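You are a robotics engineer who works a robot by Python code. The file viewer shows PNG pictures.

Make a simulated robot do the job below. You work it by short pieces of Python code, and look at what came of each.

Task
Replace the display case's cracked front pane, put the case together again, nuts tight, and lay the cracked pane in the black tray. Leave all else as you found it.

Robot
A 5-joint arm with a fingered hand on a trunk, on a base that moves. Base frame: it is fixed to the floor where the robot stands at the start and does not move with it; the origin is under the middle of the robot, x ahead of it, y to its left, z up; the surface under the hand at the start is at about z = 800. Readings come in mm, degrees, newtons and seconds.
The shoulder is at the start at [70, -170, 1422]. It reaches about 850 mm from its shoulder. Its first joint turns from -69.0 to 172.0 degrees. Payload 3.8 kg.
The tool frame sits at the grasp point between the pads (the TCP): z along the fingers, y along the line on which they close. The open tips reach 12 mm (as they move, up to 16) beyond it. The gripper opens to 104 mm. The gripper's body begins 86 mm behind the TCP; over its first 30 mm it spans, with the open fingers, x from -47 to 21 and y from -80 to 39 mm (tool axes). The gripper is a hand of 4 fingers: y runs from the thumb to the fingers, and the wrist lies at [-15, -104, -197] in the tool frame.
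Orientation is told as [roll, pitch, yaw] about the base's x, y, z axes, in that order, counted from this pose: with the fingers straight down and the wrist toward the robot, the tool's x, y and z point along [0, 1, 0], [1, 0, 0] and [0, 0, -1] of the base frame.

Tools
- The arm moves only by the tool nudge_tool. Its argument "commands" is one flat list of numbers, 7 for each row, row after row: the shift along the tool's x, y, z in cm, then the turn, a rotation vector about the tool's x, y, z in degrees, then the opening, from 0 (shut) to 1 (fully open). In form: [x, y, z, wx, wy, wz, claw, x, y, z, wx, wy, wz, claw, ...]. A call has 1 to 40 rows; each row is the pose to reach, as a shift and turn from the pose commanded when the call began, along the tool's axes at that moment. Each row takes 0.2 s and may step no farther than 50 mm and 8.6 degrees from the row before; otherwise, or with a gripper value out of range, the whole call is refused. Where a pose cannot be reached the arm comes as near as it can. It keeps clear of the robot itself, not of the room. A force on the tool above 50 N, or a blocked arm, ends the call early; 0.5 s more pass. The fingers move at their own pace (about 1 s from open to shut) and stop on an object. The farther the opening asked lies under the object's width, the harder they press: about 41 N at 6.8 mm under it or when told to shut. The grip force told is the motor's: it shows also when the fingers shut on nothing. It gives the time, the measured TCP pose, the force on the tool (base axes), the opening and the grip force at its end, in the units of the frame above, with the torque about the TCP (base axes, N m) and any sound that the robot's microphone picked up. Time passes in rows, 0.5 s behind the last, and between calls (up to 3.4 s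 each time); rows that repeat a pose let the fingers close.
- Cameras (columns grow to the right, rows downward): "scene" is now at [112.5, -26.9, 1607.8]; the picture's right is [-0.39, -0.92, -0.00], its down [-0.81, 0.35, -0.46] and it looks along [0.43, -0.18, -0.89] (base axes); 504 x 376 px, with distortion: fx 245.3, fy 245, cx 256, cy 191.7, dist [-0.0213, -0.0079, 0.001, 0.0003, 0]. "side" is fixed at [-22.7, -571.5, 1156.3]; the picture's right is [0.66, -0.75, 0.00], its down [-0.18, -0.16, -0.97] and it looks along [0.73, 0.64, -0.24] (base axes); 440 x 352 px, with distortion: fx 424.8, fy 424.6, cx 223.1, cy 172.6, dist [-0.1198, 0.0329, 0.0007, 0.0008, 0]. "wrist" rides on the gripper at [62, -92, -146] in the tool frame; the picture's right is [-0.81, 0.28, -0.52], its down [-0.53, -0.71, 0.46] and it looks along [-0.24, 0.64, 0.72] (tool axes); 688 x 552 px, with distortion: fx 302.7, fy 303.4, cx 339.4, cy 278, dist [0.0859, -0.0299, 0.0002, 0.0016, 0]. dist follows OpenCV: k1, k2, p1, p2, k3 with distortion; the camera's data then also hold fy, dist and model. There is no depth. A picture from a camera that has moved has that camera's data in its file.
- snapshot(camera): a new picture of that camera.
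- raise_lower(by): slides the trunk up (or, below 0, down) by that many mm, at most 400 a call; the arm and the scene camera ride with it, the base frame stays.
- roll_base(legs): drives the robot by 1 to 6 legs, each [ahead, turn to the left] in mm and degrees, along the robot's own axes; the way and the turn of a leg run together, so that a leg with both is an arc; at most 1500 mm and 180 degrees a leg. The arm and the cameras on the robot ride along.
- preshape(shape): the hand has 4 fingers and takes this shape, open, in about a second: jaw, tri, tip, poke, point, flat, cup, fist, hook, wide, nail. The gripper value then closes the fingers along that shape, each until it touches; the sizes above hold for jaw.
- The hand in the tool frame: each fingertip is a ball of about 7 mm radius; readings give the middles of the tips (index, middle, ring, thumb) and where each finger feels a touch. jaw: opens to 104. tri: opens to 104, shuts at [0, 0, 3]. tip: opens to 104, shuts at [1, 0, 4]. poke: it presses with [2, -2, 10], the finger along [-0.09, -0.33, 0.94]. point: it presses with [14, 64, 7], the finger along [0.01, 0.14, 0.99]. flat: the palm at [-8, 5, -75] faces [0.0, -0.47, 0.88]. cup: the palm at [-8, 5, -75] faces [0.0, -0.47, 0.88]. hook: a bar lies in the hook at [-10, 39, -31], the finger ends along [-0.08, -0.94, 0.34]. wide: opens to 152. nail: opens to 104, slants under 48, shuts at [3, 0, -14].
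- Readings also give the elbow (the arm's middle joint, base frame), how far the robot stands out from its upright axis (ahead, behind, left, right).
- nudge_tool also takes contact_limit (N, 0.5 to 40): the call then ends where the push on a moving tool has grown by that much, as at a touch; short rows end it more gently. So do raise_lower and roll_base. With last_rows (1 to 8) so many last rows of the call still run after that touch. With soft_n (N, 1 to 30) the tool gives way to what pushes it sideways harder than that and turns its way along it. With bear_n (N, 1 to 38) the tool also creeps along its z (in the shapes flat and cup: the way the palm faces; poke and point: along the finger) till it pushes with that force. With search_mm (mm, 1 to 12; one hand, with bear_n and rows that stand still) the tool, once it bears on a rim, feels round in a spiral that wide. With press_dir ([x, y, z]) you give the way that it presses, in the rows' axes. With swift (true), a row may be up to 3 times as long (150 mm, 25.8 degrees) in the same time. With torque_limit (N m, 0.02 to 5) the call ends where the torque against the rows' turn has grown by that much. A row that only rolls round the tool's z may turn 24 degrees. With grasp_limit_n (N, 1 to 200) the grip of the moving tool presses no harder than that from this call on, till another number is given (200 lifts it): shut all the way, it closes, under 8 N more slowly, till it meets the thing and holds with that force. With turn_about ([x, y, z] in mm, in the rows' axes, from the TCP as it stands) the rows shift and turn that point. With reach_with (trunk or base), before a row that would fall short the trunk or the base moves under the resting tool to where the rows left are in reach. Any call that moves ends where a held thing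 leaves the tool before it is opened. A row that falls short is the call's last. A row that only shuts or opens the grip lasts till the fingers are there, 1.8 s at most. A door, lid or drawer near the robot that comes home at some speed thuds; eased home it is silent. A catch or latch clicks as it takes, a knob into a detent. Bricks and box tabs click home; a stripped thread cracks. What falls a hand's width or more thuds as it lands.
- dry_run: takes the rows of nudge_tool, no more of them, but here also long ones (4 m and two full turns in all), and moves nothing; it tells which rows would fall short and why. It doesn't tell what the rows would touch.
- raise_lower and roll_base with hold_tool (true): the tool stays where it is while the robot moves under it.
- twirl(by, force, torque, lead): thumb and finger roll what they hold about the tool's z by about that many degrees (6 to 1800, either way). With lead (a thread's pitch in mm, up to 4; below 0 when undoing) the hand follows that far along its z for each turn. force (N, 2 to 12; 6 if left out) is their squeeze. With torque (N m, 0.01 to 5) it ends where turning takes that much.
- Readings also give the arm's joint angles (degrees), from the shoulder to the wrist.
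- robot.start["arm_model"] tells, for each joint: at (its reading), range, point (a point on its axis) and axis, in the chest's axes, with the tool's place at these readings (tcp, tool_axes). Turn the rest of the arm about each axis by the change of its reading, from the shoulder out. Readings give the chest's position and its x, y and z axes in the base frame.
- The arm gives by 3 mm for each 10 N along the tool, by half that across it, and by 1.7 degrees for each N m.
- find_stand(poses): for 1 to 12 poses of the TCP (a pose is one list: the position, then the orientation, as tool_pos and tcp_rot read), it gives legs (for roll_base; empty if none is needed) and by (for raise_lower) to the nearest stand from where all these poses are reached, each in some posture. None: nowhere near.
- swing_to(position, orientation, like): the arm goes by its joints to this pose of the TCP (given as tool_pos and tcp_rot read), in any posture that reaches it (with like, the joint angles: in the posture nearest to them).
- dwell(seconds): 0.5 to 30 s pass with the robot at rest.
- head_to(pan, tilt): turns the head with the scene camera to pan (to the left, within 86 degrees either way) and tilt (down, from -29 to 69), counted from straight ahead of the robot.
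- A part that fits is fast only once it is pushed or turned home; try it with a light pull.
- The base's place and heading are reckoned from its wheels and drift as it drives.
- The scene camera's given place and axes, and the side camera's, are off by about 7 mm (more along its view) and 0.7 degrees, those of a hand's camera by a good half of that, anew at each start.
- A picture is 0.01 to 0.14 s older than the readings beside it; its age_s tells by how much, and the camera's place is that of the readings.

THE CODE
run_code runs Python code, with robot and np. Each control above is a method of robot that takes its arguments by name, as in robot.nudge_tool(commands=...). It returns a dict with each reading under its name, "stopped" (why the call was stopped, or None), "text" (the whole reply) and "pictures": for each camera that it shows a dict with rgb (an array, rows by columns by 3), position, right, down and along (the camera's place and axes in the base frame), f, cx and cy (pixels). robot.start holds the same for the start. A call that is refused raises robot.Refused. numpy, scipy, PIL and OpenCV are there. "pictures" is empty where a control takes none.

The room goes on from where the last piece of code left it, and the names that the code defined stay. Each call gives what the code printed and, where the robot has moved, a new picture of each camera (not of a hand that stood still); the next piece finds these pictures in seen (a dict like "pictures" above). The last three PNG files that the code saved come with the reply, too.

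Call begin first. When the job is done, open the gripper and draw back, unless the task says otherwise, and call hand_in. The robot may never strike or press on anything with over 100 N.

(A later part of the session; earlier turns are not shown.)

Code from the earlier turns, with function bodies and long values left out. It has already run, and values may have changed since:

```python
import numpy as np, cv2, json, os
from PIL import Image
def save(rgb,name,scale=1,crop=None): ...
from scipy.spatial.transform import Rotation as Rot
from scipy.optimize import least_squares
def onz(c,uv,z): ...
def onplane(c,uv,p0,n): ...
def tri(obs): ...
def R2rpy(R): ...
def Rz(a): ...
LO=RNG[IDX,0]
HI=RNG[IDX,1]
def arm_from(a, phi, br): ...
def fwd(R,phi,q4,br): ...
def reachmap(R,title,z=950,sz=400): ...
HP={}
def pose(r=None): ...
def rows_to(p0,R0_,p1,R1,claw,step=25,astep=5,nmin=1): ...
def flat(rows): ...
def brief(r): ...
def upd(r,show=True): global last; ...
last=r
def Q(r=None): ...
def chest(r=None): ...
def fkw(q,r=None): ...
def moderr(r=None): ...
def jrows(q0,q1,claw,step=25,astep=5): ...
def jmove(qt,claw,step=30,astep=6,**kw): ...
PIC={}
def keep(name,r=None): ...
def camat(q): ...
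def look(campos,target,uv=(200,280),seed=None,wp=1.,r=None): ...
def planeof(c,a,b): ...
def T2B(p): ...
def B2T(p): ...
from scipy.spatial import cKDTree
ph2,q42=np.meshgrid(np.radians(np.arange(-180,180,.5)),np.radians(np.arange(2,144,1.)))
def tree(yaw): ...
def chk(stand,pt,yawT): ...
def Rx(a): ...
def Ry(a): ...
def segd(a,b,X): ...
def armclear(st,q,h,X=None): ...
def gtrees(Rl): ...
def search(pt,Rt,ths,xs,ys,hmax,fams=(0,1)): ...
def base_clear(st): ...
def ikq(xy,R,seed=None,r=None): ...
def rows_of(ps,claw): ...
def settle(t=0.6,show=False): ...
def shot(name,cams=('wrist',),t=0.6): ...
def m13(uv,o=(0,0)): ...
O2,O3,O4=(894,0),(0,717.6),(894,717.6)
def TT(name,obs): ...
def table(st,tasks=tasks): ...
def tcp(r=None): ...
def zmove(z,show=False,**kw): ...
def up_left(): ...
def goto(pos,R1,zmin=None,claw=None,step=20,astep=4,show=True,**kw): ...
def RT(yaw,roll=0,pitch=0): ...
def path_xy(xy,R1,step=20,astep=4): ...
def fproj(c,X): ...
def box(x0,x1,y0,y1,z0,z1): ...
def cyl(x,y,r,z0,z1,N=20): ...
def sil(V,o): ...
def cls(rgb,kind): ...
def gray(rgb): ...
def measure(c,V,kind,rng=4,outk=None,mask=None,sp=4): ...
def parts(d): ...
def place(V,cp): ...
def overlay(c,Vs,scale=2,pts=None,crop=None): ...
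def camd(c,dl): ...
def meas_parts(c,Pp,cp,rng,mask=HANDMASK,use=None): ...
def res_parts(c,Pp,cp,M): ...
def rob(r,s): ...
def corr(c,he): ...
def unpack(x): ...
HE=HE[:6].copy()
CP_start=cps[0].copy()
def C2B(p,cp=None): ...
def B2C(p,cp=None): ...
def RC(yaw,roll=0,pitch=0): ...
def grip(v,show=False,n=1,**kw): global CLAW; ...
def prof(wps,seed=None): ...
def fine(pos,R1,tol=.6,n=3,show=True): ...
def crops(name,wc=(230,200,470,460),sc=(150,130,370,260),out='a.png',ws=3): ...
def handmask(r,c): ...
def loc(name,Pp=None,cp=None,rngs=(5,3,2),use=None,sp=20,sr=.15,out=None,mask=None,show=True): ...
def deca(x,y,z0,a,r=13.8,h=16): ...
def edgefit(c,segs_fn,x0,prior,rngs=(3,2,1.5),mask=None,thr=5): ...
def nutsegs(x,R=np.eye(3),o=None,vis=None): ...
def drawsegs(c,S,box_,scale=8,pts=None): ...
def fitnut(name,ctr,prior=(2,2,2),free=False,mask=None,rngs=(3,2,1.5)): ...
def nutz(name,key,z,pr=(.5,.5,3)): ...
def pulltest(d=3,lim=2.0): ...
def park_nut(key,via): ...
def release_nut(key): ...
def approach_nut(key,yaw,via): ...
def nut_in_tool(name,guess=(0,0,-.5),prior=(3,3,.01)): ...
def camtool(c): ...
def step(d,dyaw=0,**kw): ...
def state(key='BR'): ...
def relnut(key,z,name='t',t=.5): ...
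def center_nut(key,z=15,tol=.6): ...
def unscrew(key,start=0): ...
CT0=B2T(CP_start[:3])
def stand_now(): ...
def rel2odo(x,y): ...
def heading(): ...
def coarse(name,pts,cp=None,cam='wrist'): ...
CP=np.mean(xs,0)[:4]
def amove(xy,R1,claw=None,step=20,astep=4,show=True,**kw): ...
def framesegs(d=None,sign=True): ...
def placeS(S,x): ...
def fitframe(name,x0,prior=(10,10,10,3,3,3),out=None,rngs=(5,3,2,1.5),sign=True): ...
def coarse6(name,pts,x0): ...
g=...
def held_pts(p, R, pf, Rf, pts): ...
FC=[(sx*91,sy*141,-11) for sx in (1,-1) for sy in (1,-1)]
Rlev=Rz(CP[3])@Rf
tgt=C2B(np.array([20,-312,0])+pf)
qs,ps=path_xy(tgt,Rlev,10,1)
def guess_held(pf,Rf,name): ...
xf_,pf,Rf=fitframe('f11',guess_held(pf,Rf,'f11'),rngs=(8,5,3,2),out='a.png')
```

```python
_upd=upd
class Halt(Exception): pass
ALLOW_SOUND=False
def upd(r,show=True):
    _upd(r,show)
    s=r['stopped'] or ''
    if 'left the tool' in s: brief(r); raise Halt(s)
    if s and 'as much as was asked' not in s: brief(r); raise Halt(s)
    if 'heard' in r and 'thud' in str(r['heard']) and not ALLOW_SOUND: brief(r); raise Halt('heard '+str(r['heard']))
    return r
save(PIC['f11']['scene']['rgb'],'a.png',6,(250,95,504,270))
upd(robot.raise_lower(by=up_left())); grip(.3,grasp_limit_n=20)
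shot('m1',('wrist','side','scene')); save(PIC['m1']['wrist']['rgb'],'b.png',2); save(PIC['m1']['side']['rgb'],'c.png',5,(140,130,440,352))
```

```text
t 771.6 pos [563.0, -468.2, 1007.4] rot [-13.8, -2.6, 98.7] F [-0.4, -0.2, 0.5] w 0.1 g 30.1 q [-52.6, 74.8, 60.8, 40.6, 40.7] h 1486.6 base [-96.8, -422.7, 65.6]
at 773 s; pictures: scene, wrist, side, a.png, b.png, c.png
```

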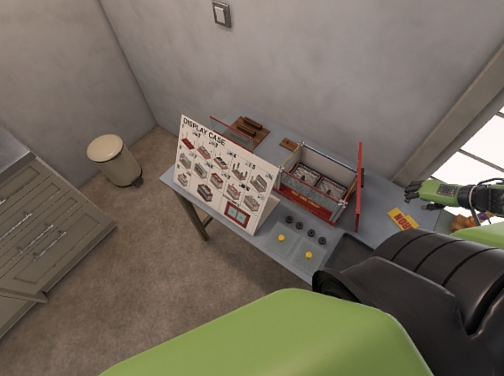

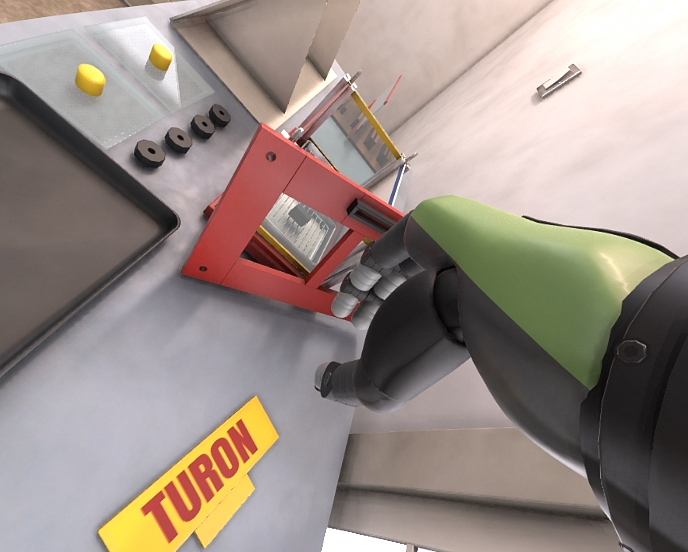

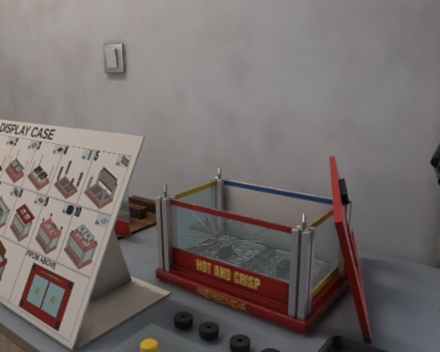

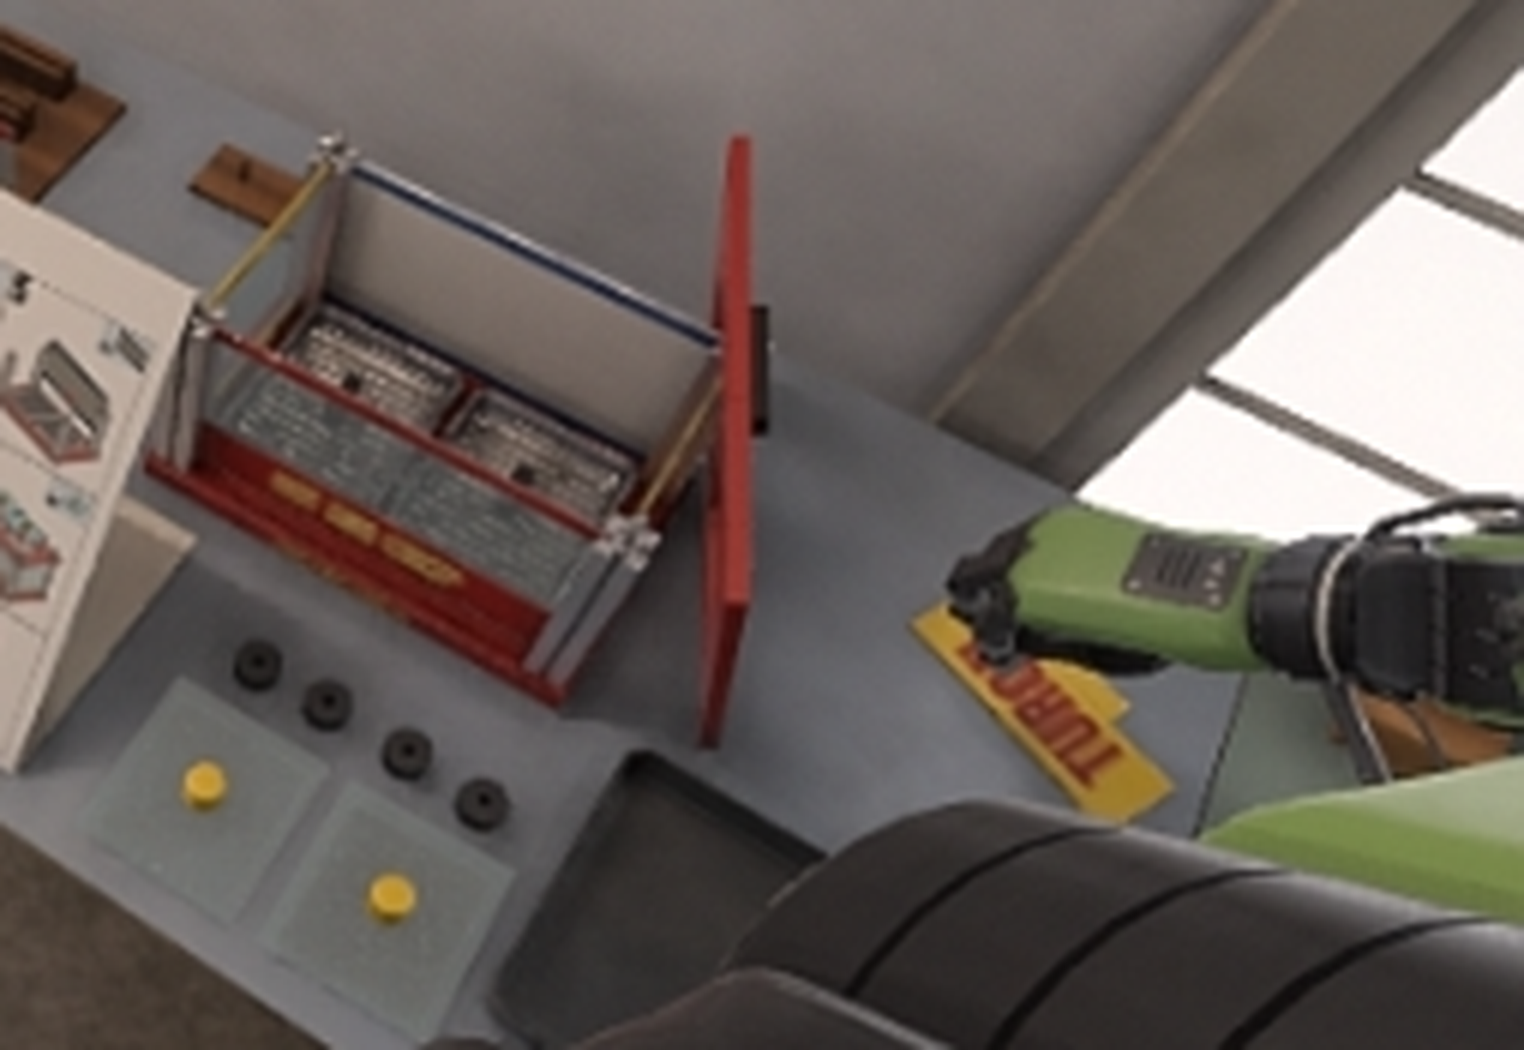

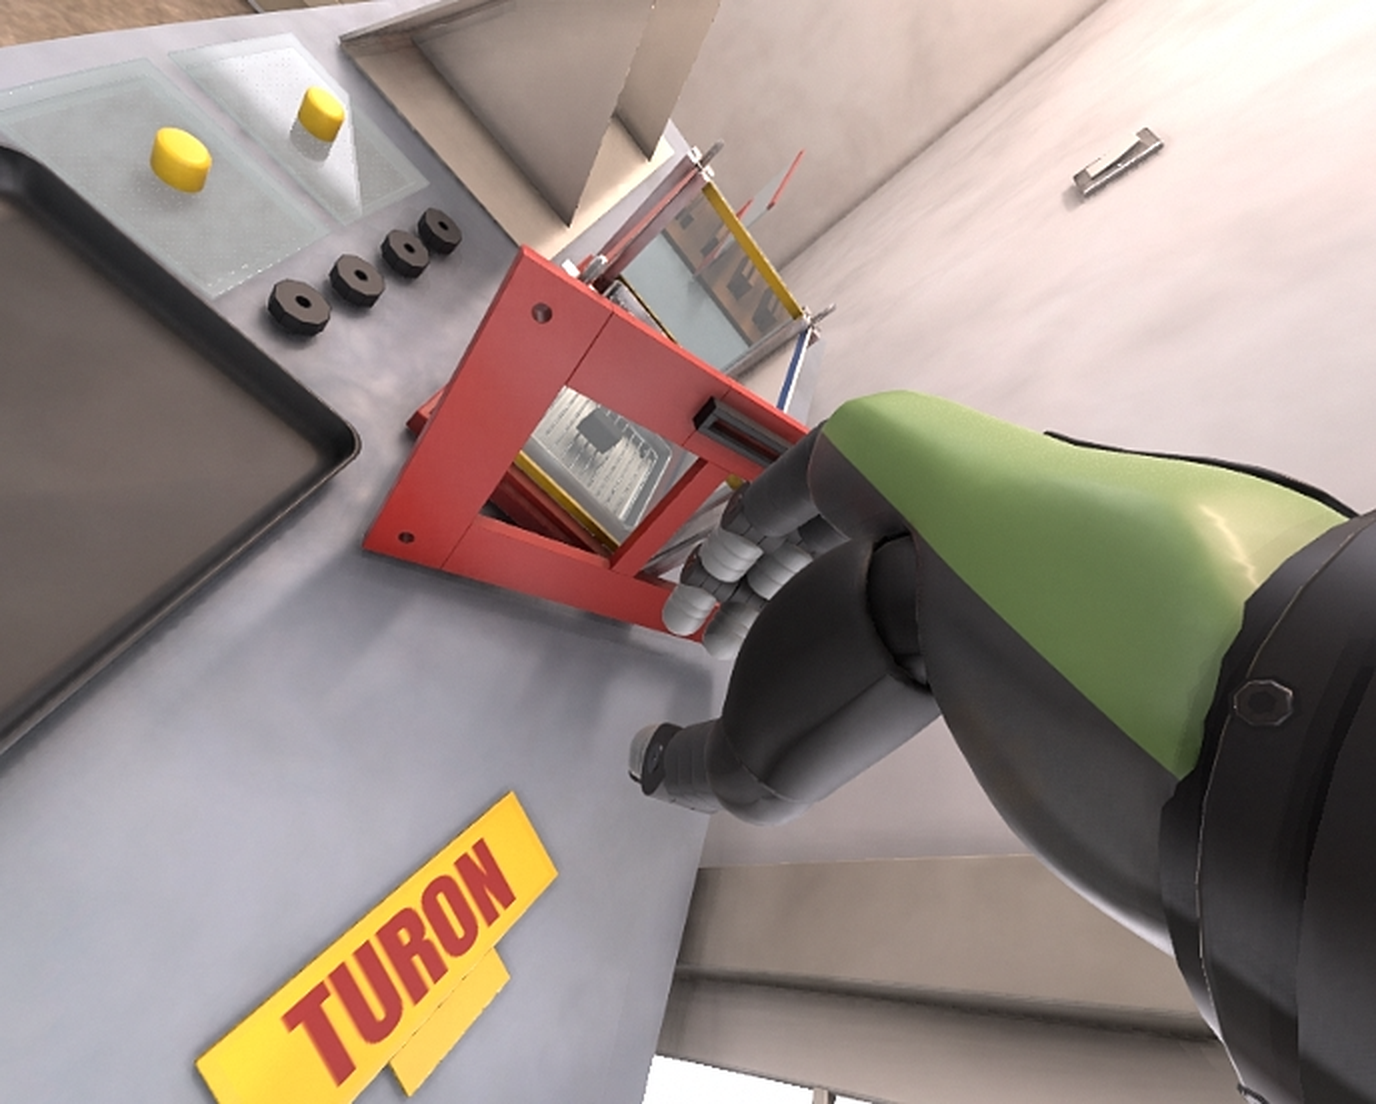

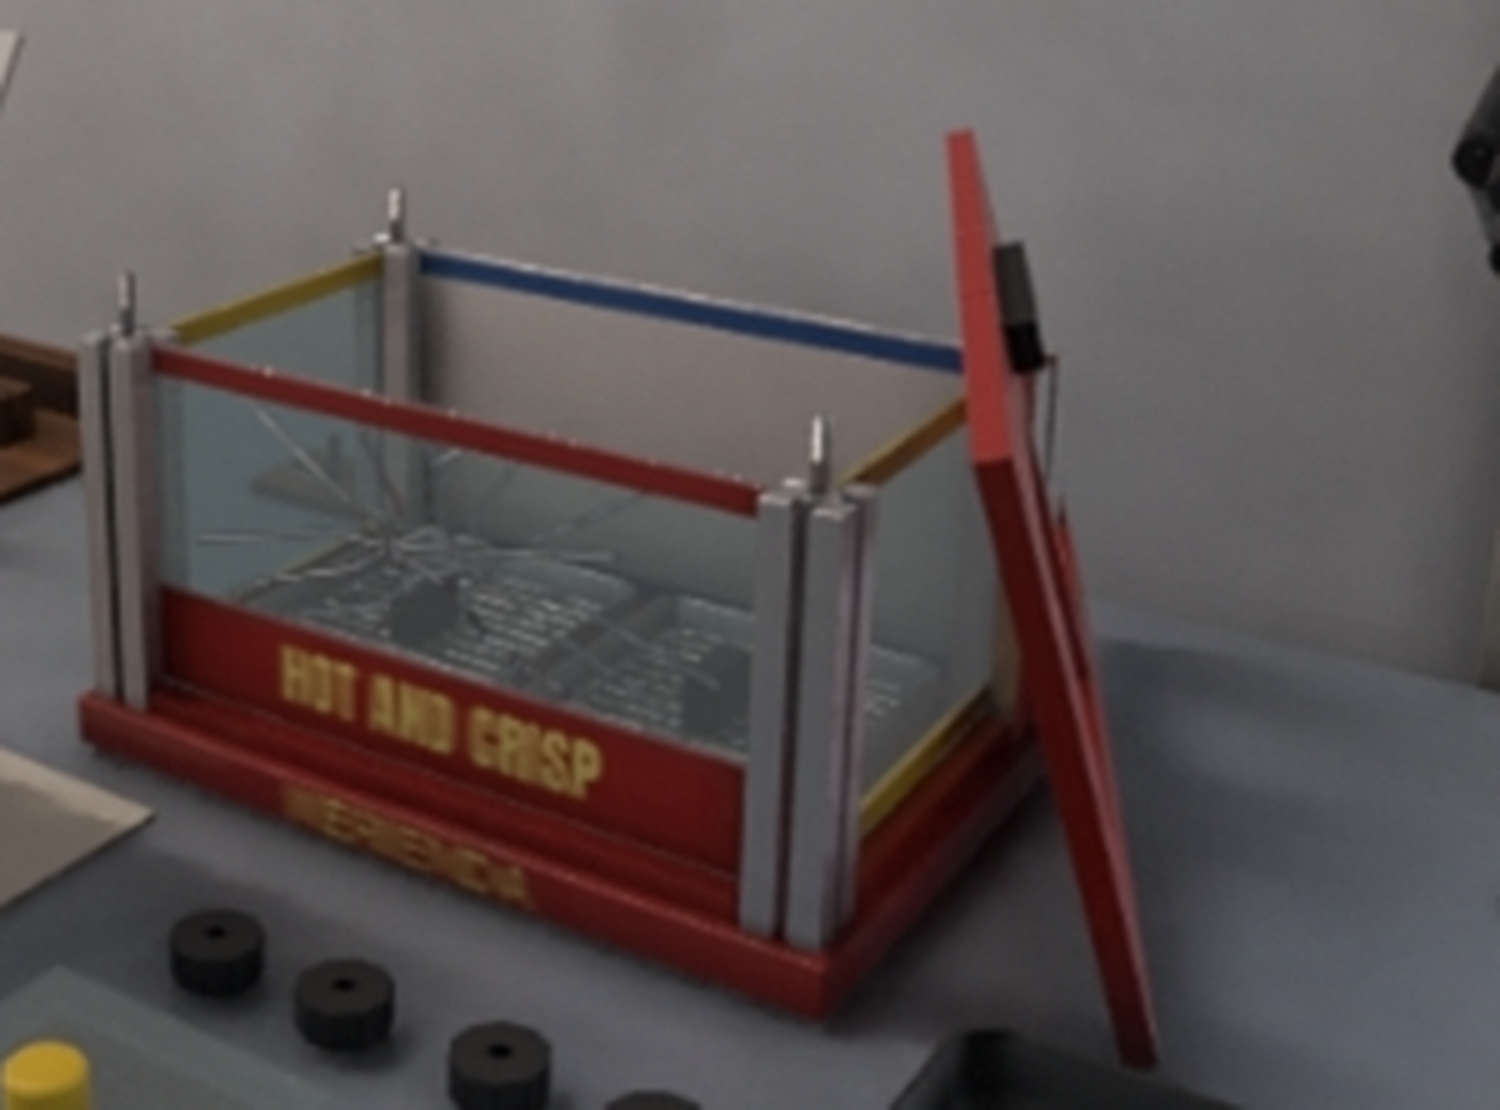

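```python
def fitpts(obs,x0,prior=None):
    """6-dof pose [x,y,z,rotvec deg] from (name, model point, pixel) observations"""
    def f(x):
        R=Rot.from_rotvec(np.radians(x[3:])).as_matrix()
        return np.concatenate([fproj(corr(PIC[k]['wrist'],HE),R@np.array(p,float)+x[:3])[0]-(np.array(u)-.5) for k,p,u in obs])
    z=least_squares(f,x0); print('max err',np.abs(z.fun).max()); return z.x[:3],Rot.from_rotvec(np.radians(z.x[3:])).as_matrix()
h=lambda u,v:(u/2,v/2)
obs=[('m1',(91,141,0),h(522,245)),('m1',(75,125,0),h(541,313)),('m1',(-75,125,0),h(406,538)),('m1',(-91,141,0),h(362,548)),('m1',(50,99.7,0),h(565,386)),('m1',(-50,99.7,0),h(478,515)),
('f11',(75,125,0),h(757,72)),('f11',(-75,125,0),h(522,438)),('f11',(-91,141,0),h(467,450)),('f11',(50,99.7,0),h(760,206)),('f11',(91,-141,0),h(1138,411)),('f11',(75,-125,0),h(1094,423))]
Rg0=Rz(CP[3])@np.array([[0,0,1],[-1,0,0],[0,-1,0]]).T
fp,fR=fitpts(obs,np.r_[C2B((40,-170,-70)),Rot.from_matrix(Rg0).as_rotvec(degrees=True)])
print('frame centre',B2C(fp),'\naxes in C (cols)\n',Rz(-CP[3])@fR)
for p in FC: print(p,B2C(fp+fR@np.array(p)))
for n,p in dict(BRpost=(75,-125,-11),BRtip=(75,-125,12),BRc1=(89,-139,-11),BRc2=(61,-139,-11),FRpost=(-75,-139,-11)).items(): print(n,'in frame',fR.T@(C2B(p)-fp))
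c=corr(PIC['m1']['wrist'],HE); c2=corr(PIC['f11']['wrist'],HE)
X,e=tri([(c,np.array(h(513,792))-.5),(c2,np.array(h(651,760))-.5)]); print('sign corner',X[2],B2C(X),e)
for n,u in dict(topN=(513,792),botN=(557,875),topT=(196,1059),tab1=(496,948),tab2=(508,979),tab3=(408,1096),tab4=(388,1067)).items(): print(n,B2C(onz(c,np.array(h(*u))-.5,805)))
c4=corr(PIC['c4']['wrist'],HE); c1=corr(PIC['c1']['wrist'],HE)
print('green table front corner',B2C(onz(c4,m13((1435,1352),O4),801),CP_start),B2C(onz(c1,m13((423,627)),801),CP_start),'edge',B2C(onz(c1,m13((545,715)),801),CP_start))
print('tray BL',B2C(onz(c,np.array(h(360,443))-.5,822)),'tray back',B2C(onz(c,np.array(h(0,750))-.5,822)),'wall',B2C(onz(c,np.array(h(670,970))-.5,801)))
```

```text
max err 4.116208405006319
frame centre [  51.99 -146.94  -58.24] 
axes in C (cols)
 [[-0.2  -0.91  0.36]
 [ 0.24 -0.4  -0.89]
 [ 0.95 -0.09  0.3 ]]
(91, 141, -11) [ -98.68 -171.35   12.38]
(91, -141, -11) [158.96 -59.52  37.67]
(-91, 141, -11) [ -62.8  -214.86 -160.67]
(-91, -141, -11) [ 194.84 -103.03 -135.37]
BRpost in frame [ 45.62 -33.96   2.75]
BRtip in frame [ 67.49 -36.02   9.57]
BRc1 in frame [ 39.51 -41.2   20.13]
BRc2 in frame [ 45.03 -15.61  10.18]
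FRpost in frame [ 71.84 108.64 -38.18]
sign corner 800.9260555307023 [  86.74 -286.31 -161.03] [0.04 0.04]
topN [  84.8  -287.83 -156.95]
botN [ 131.57 -310.8  -156.95]
topT [  20.12 -420.9  -156.95]
tab1 [ 114.29 -352.22 -156.95]
tab2 [ 127.42 -360.55 -156.95]
tab3 [ 103.62 -409.68 -156.95]
tab4 [  89.45 -404.17 -156.95]
green table front corner [  -8.86 -463.78 -161.36] [  -0.93 -463.2  -161.36] edge [ -10.98 -655.8  -161.36]
tray BL [ -96.72 -186.57 -139.95] tray back [ -94.76 -370.31 -139.95] wall [ 233.77 -319.14 -160.95]
at 773 s; pictures: none, as the robot has not moved
```

```python
c=None
ims=[]
for pan,tilt in ((-86,55),(-86,30)):
    r=robot.head_to(pan=pan,tilt=tilt); HP[('F',pan,tilt)]=r['pictures'].get('scene') or robot.snapshot(camera='scene')['pictures']['scene']; ims.append(HP[('F',pan,tilt)]['rgb'])
upd(robot.head_to(pan=-35,tilt=60),False)
save(np.hstack(ims),'a.png',1.8)
def C2T(p): return np.array(p,float)+CT0
def Rtool(y,z):
    z=np.array(z,float); z/=np.linalg.norm(z); y=np.array(y,float); y-=z*(y@z); y/=np.linalg.norm(y); return np.array([np.cross(y,z),y,z]).T
def sols_at(Rl):
    p,q,E=fwd(Rl,ph2,q42,1); mg=np.minimum(q-LO,HI-q).min(-1); ok=(mg>2)&(q[...,0]<80)&(p[...,2]<-60)
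    return (cKDTree(p[ok][:,:2]),p[ok],q[ok],mg[ok],E[ok]) if ok.sum()>5 else None
def reach(st,pt,Rt,cache={}):
    Rl=Rz(-st[2])@Rt; key=tuple(Rl.round(3).ravel())
    if key not in cache:
        if len(cache)>60: cache.clear()
        cache[key]=sols_at(Rl)
    s=cache[key]
    if s is None: return []
    pl=Rz(-st[2])@(np.array(pt,float)-[st[0],st[1],0]); ii=s[0].query_ball_point(pl[:2],5); out=[]
    for i in ii:
        if not any(np.abs(s[2][i]-o[2]).max()<15 for o in out): out.append((s[3][i],pt[2]-s[1][i][2],s[2][i]))
    return out
lam=np.radians(25); zf=np.array([0,-np.cos(lam),np.sin(lam)])
POS={'barF':(C2T((55,-180,-74)),Rtool((1,0,0),-zf)),'barB':(C2T((55,-180,-74)),Rtool((-1,0,0),-zf)),
'edge':(C2T((35,-125,20)),Rtool((-.36,.89,-.3),(.2,-.24,-.95))),'edge2':(C2T((55,-145,-3)),Rtool(-zf,(0,-np.sin(lam),-np.cos(lam)))),'edge2b':(C2T((55,-145,-3)),Rtool((0,1,0),(0,-np.sin(.25),-np.cos(.25))))}
for nm,(pt,Rt) in POS.items():
    res=[]
    for th in range(0,131,10):
        for x in range(-260,161,30):
            for y in range(-1200,101,30):
                st=np.array([x,y,th],float)
                for m,hh,q in reach(st,pt,Rt):
                    if 1000<hh<1440 and base_clear(st)>25: res.append((m,x,y,th,hh,*q))
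    res=np.array(res); print(nm,len(res))
    for th in np.unique(res[:,3]) if len(res) else []:
        rr=res[res[:,3]==th]; print('   ',len(rr),rr[np.argmax(rr[:,0])].round())
```

```text
barF 541
    27 [  30.  -50. -180.   20. 1163.  -28.   80.   86.   33.  142.]
    44 [  36.  -80. -210.   30. 1233.  -28.   70.   74.   36.  136.]
    74 [  41. -110. -300.   40. 1283.  -25.   61.   71.   30.  131.]
    77 [  46. -110. -360.   50. 1371.  -20.   49.   53.   37.  123.]
    70 [  48. -170. -510.   60. 1361.  -11.   47.   52.   26.  124.]
    66 [  56. -110. -810.   70. 1271.    3.   39.   78.  -18.  116.]
    59 [  59. -110. -960.   80. 1231.   19.   38.   64.  -23.  113.]
    48 [   51.  -110. -1020.    90.  1208.    20.    47.    56.   -22.   121.]
    41 [   46.   -80. -1110.   100.  1165.    27.    51.    48.   -25.   122.]
    25 [   34.   -80. -1140.   110.  1178.    20.    59.    36.   -17.   133.]
    8 [   18.  -170. -1110.   120.  1025.   -47.    91.    20.     8.  -152.]
    2 [    4.  -140. -1140.   130.  1015.   -51.    85.     6.    16.  -147.]
barB 6
    3 [  10. -110. -450.   60. 1084.  -38.   94.   47.  105.  -17.]
    1 [   5. -140. -510.   70. 1080.  -35.   90.   34.  110.  -14.]
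    2 [  25.  -80. -900.  100. 1043.  -23.   89.   28.   90.    4.]
edge 116
    8 [   4. -110.    0.   10. 1183.  -61.  143.   49.   76.   44.]
    16 [   6. -140. -120.   20. 1233.  -60.  141.   61.   62.   52.]
    21 [   7. -170. -240.   30. 1246.  -59.  140.   66.   54.   61.]
    29 [   8. -170. -360.   40. 1259.  -58.  139.   70.   47.   70.]
    19 [   7. -200. -480.   50. 1206.  -58.  140.   57.   57.   79.]
    13 [   7. -170. -600.   60. 1231.  -59.  139.   60.   49.   88.]
    6 [   6. -170. -720.   70. 1102.  -60.  141.   31.   74.   99.]
    2 [   2. -140. -780.   80. 1046.  -64.  137.   10.   90.  104.]
    2 [   3. -140. -570.  130. 1419.  -63.   48.    6.   70.   61.]
edge2 0
edge2b 172
    9 [   8.  -50.  -30.   10. 1212.  -58.  139.   64.   61.   65.]
    22 [   9.  -50. -180.   20. 1276.  -57.  137.   84.   38.   74.]
    30 [  10. -110. -270.   30. 1247.  -56.  137.   76.   43.   83.]
    33 [  10. -110. -390.   40. 1269.  -56.  136.   82.   33.   91.]
    31 [   9. -200. -480.   50. 1155.  -57.  136.   51.   60.  101.]
    18 [   8. -200. -600.   60. 1036.  -57.  139.   27.   80.  113.]
    12 [   6. -140. -750.   70. 1130.  -60.  139.   42.   60.  121.]
    2 [   2. -110. -840.   80. 1103.  -64.  137.   28.   68.  128.]
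    2 [   3.  -80. -210.  100. 1418.  -63.   42.    8.   76.   52.]
    8 [   4. -140. -390.  110. 1398.  -62.   49.    7.   73.   68.]
    5 [   5. -140. -540.  120. 1397.  -61.   52.    8.   68.   79.]
at 778 s; pictures: scene, wrist, side, a.png
```

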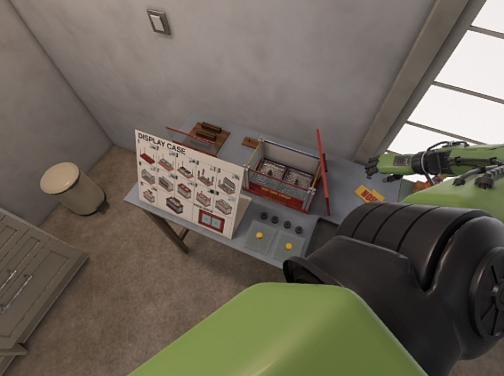

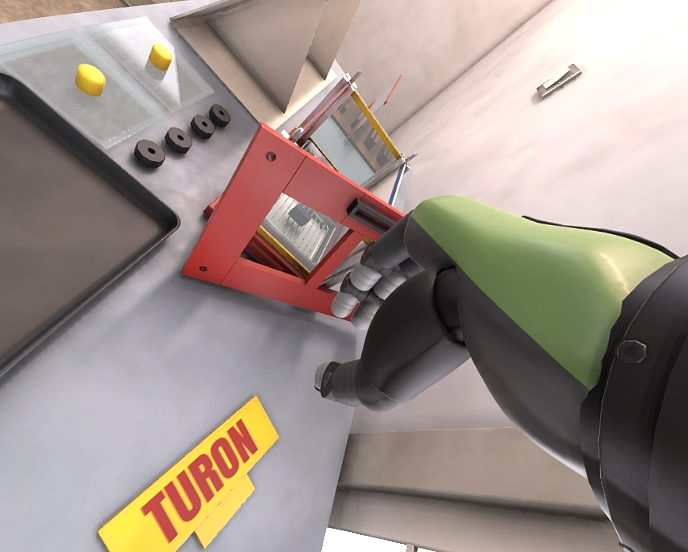

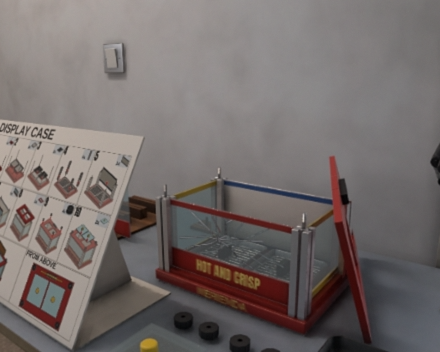

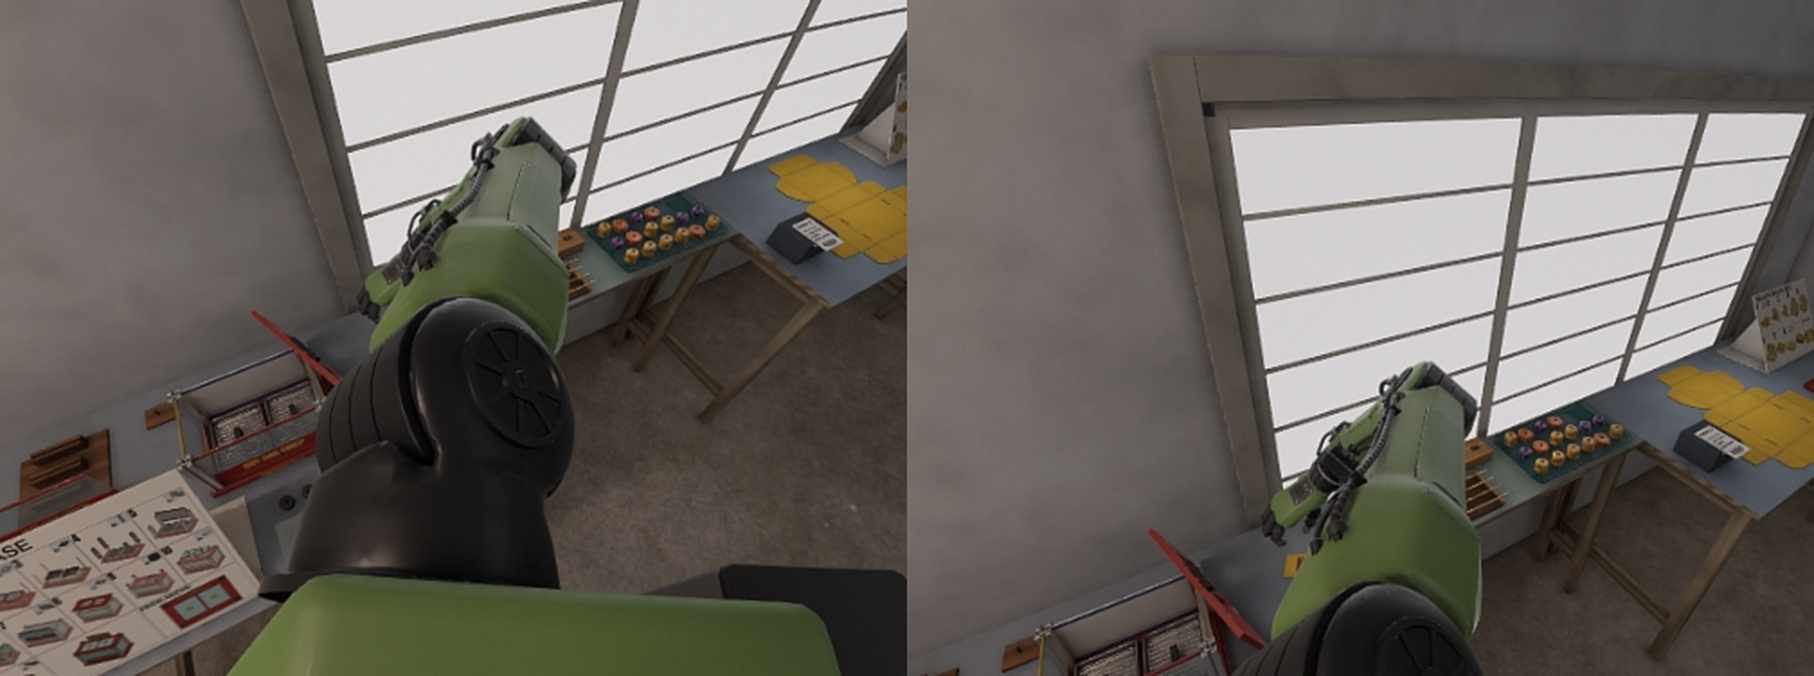

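```python
c=HP[('F',-86,55)]
for n,uv,z in (('leg',(707,420),0),('leg2',(638,371),0),('corner',(833,308),800)): print(n,C2T(B2C(onz(c,np.array(uv)/1.8,z))))
def fitgen(names,S,p0,Rm0,prior=(10,10,10,5,5,5),rngs=(5,3,2,1.5),out=None,masks=None):
    """segments S in object coords; one shared pose over several pictures"""
    cs=[corr(PIC[k]['wrist'],HE) for k in names]; x=np.zeros(6); res=[]
    put=lambda x:(p0+x[:3]+S.reshape(-1,3)@(Rot.from_rotvec(np.radians(x[3:])).as_matrix()@Rm0).T).reshape(-1,2,3)
    for k,c in zip(names,cs):
        x,med,pts,sc=edgefit(c,put,np.zeros(6),np.array(prior,float),rngs,handmask(PIC[k]['r'],c) if masks is None else masks,thr=8); res.append(x); print(k,x,'med',round(med,2),len(pts))
        if out: Image.fromarray(drawsegs(c,put(x),(0,0,688,552),2,pts)).save(out)
    x=np.mean(res,0); return p0+x[:3],Rot.from_rotvec(np.radians(x[3:])).as_matrix()@Rm0
FS=framesegs(sign=False); FS=np.r_[FS,[((50,s*99.7,0),(91,s*99.7,0)) for s in (1,-1)]]
fp,fR=fitgen(['m1','f11'],FS,fp,fR,out='a.png'); print(B2C(fp),'\n',Rz(-CP[3])@fR)
for p in FC: print(p,B2C(fp+fR@np.array(p)))
c=corr(PIC['f11']['wrist'],HE)
for n,u,zz in (('holder top1',(945,246),9),('holder top2',(921,277),9),('holder top3',(1009,365),9),('holder top4',(1038,337),9),('holder base1',(940,232),0),('holder base2',(907,267),0)):
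    print(n,fR.T@(onplane(c,np.array(u)/2-.5,fp+fR[:,2]*zz,fR[:,2])-fp))
fRC=Rz(-CP[3])@fR; GP=np.array([75,0,-1.])
def gripR(fRC): return Rtool(-fRC[:,2],-fRC[:,0])
def leanR(lam): l=np.radians(lam); x=np.array([0,np.sin(l),np.cos(l)]); z=np.array([0,-np.cos(l),np.sin(l)]); return np.array([x,np.cross(z,x),z]).T
g0=B2C(fp)+fRC@(GP+[4,0,0]); L=leanR(16); g2=np.array([60,-197,-160.6])+L@(GP+[4+91,0,11]); g1=g0+[16,-40,35]
print(g0,g1,g2)
seq=[(C2T(g0),gripR(fRC)),(C2T(g1),gripR(fRC)),(C2T(g2),gripR(L))]
res=[]
for th in range(20,61,5):
    for x in range(-220,-60,15):
        for y in range(-560,-140,15):
            st=np.array([x,y,th],float)
            if base_clear(st)<30: continue
            o=[[s for s in reach(st,*ps) if s[2][1]>100] for ps in seq]
            if all(o): res.append((min(a[0][0] for a in o),x,y,th,*[a[0][1] for a in o],np.ptp([a[0][1]-ps[0][2] for a,ps in zip(o,seq)])))
res=np.array(res)
for th in np.unique(res[:,3]):
    rr=res[res[:,3]==th]; print(len(rr),rr[np.argsort(-rr[:,0]+rr[:,-1]/40)][:2].round())
```

```text
leg [  192.49 -1691.7      0.41]
leg2 [  513.68 -1589.22     0.41]
corner [  162.72 -1626.22   800.41]
m1 [-0.59 -4.43  3.34  1.32  0.78  0.45] med 0.2 231
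f11 [-0.23 -2.46  0.53  0.69  0.49  0.46] med 0.22 266
[  51.22 -150.32  -56.3 ] 
 [[-0.19 -0.91  0.37]
 [ 0.22 -0.4  -0.89]
 [ 0.96 -0.09  0.28]]
(91, 141, -11) [ -98.59 -177.24   15.21]
(91, -141, -11) [158.39 -63.85  40.24]
(-91, 141, -11) [ -63.98 -217.24 -158.94]
(-91, -141, -11) [ 193.   -103.85 -133.9 ]
holder top1 [78.58 36.11  9.  ]
holder top2 [67.05 34.27  9.  ]
holder top3 [ 66.54 -35.     9.  ]
holder top4 [ 80.5  -33.58   9.  ]
holder base1 [80.76 35.22  0.  ]
holder base2 [66.16 35.42 -0.  ]
[  35.83 -132.07   19.01] [  51.83 -172.07   54.01] [  60.   -159.75    5.57]
17 [[   5. -100. -170.   20. 1272. 1308. 1228.   31.]
 [   6. -115. -155.   20. 1253. 1277. 1193.   46.]]
40 [[   6.  -70. -245.   25. 1304. 1358. 1283.   27.]
 [   6. -100. -230.   25. 1288. 1335. 1257.   29.]]
55 [[   6. -100. -290.   30. 1293. 1344. 1276.   19.]
 [   6. -130. -275.   30. 1266. 1318. 1242.   27.]]
57 [[   7. -130. -335.   35. 1277. 1322. 1257.   17.]
 [   7.  -85. -350.   35. 1304. 1358. 1294.   19.]]
65 [[   7. -160. -380.   40. 1250. 1299. 1232.   18.]
 [   7. -175. -380.   40. 1223. 1276. 1205.   23.]]
57 [[   7. -175. -440.   45. 1223. 1283. 1215.   25.]
 [   7. -145. -440.   45. 1267. 1323. 1263.   20.]]
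43 [[   7. -175. -500.   50. 1225. 1272. 1207.   16.]
 [   7. -190. -500.   50. 1193. 1243. 1169.   25.]]
31 [[   7. -190. -560.   55. 1179. 1232. 1157.   27.]
 [   6. -175. -560.   55. 1204. 1269. 1203.   29.]]
13 [[   4. -205. -560.   60. 1205. 1268. 1184.   35.]
 [   3. -190. -560.   60. 1245. 1307. 1236.   27.]]
at 778 s; pictures: a.png
```

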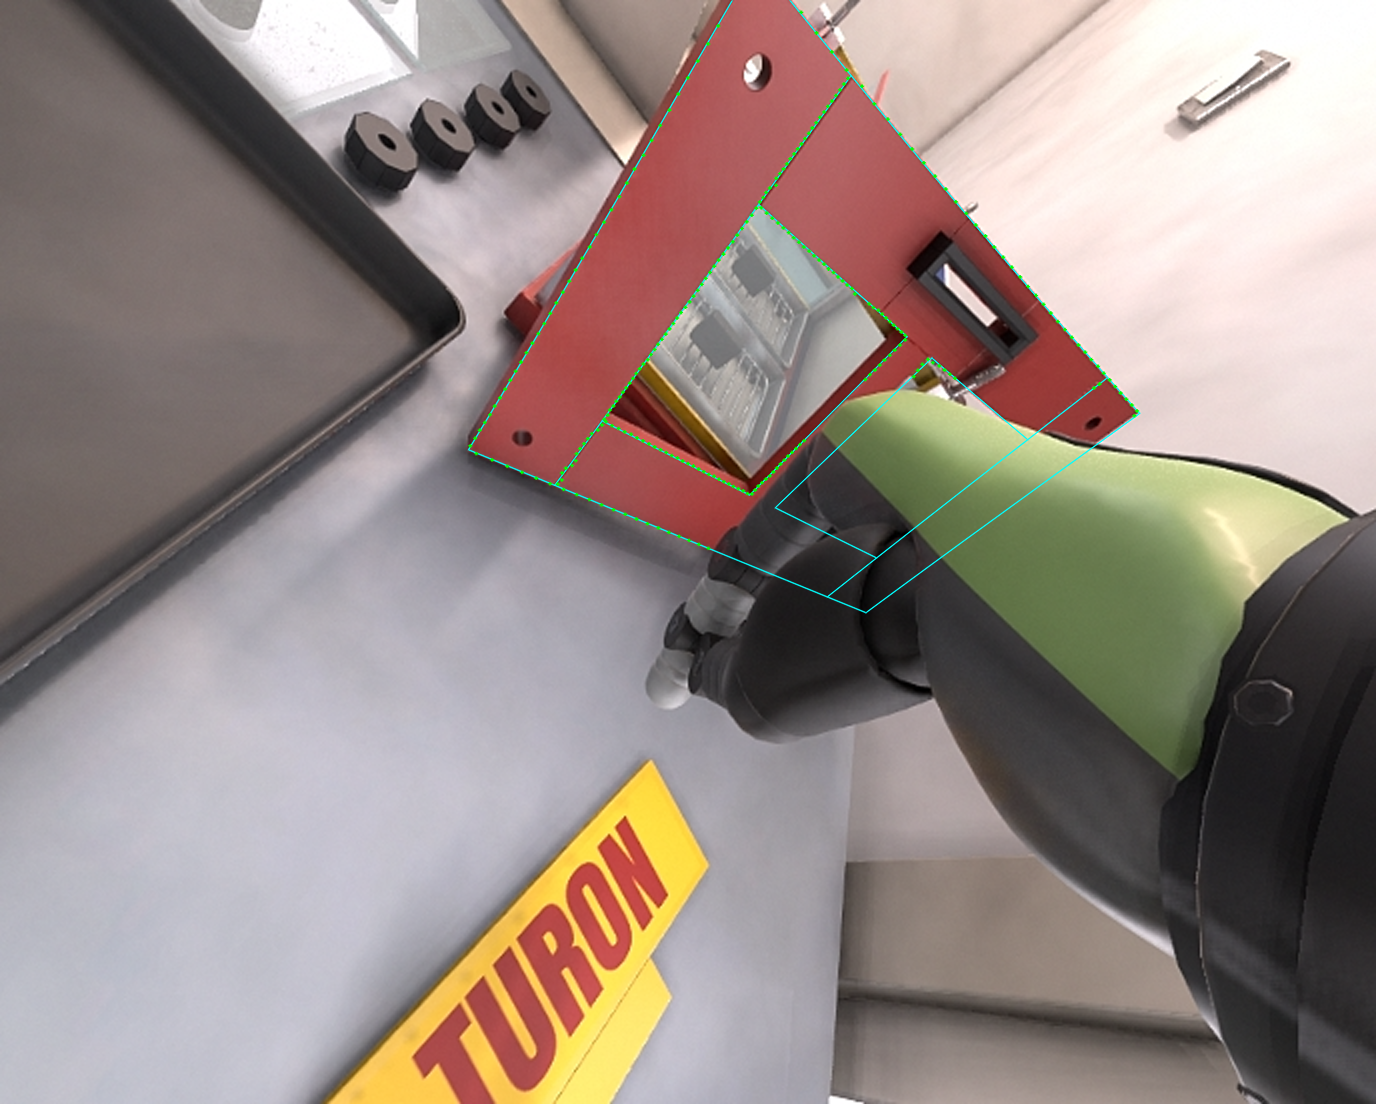

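```python
upd(robot.preshape(shape='tri'),False); CLAW=1; grip(.42)
qs,ps=path_xy(C2B((20,-230,0)),RC(80),10,2); print([round(p[2]-CP[2]) for p,_ in ps])
amove(C2B((20,-230,0)),RC(80),step=10,astep=2,show=False); shot('o1',('wrist','side'))
for nm,p,yw in (('o2',(10,-120,110),55),('o3',(0,-20,90),45),('o4',(20,60,100),60)):
    goto(C2B(p),RC(yw),zmin=CP[2]+85,show=False); shot(nm,('wrist','side')); print(B2C(tcp()[0]))
save(np.vstack([np.hstack([PIC[k]['wrist']['rgb'][:,:460] for k in ks]) for ks in (('o1','o2'),('o3','o4'))]),'a.png',1.6)
```

```text
[46, 48, 50, 52, 55, 58, 61, 64, 67, 71, 75]
Traceback (most recent call last):
  File "code73", line 6, in <module>
    goto(C2B(p),RC(yw),zmin=CP[2]+85,show=False); shot(nm,('wrist','side')); print(B2C(tcp()[0]))
    ~~~~^^^^^^^^^^^^^^^^^^^^^^^^^^^^^^^^^^^^^^^^
  File "code26", line 16, in goto
    if need>up_left()+2: raise RuntimeError(f'need {need} left {up_left()}')
                         ^^^^^^^^^^^^^^^^^^^^^^^^^^^^^^^^^^^^^^^^^^^^^^^^^^^
RuntimeError: need 12.263095416557235 left 0.0
at 784 s; pictures: scene, wrist, side
```

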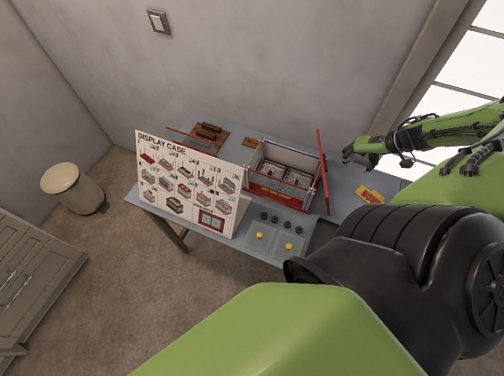

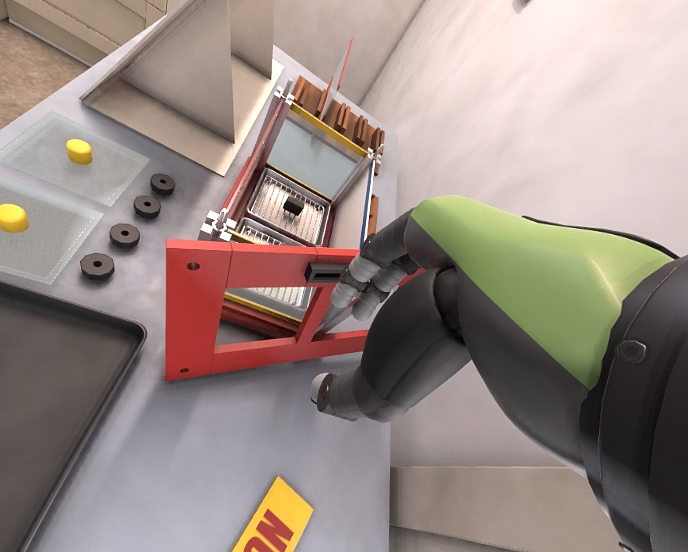

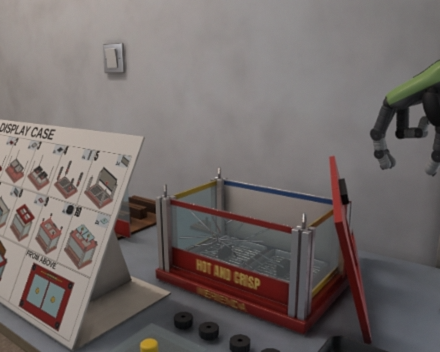

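```python
for nm,p,yw in (('o2',(10,-120,105),60),('o3',(10,-20,90),55),('o4',(20,60,100),65)):
    goto(C2B(p),RC(yw),zmin=CP[2]+70,show=False); shot(nm,('wrist','side')); print(B2C(tcp()[0]))
save(np.vstack([np.hstack([PIC[k]['wrist']['rgb'][:,:460] for k in ks]) for ks in (('o1','o2'),('o3','o4'))]),'a.png',1.6)
```

```text
>> out of reach, approached as far as the arm can : row 1
[   9.61 -120.17  101.24]
[  8.39 -21.22  89.71]
[17.14 62.69 99.35]
at 797 s; pictures: scene, wrist, side, a.png
```

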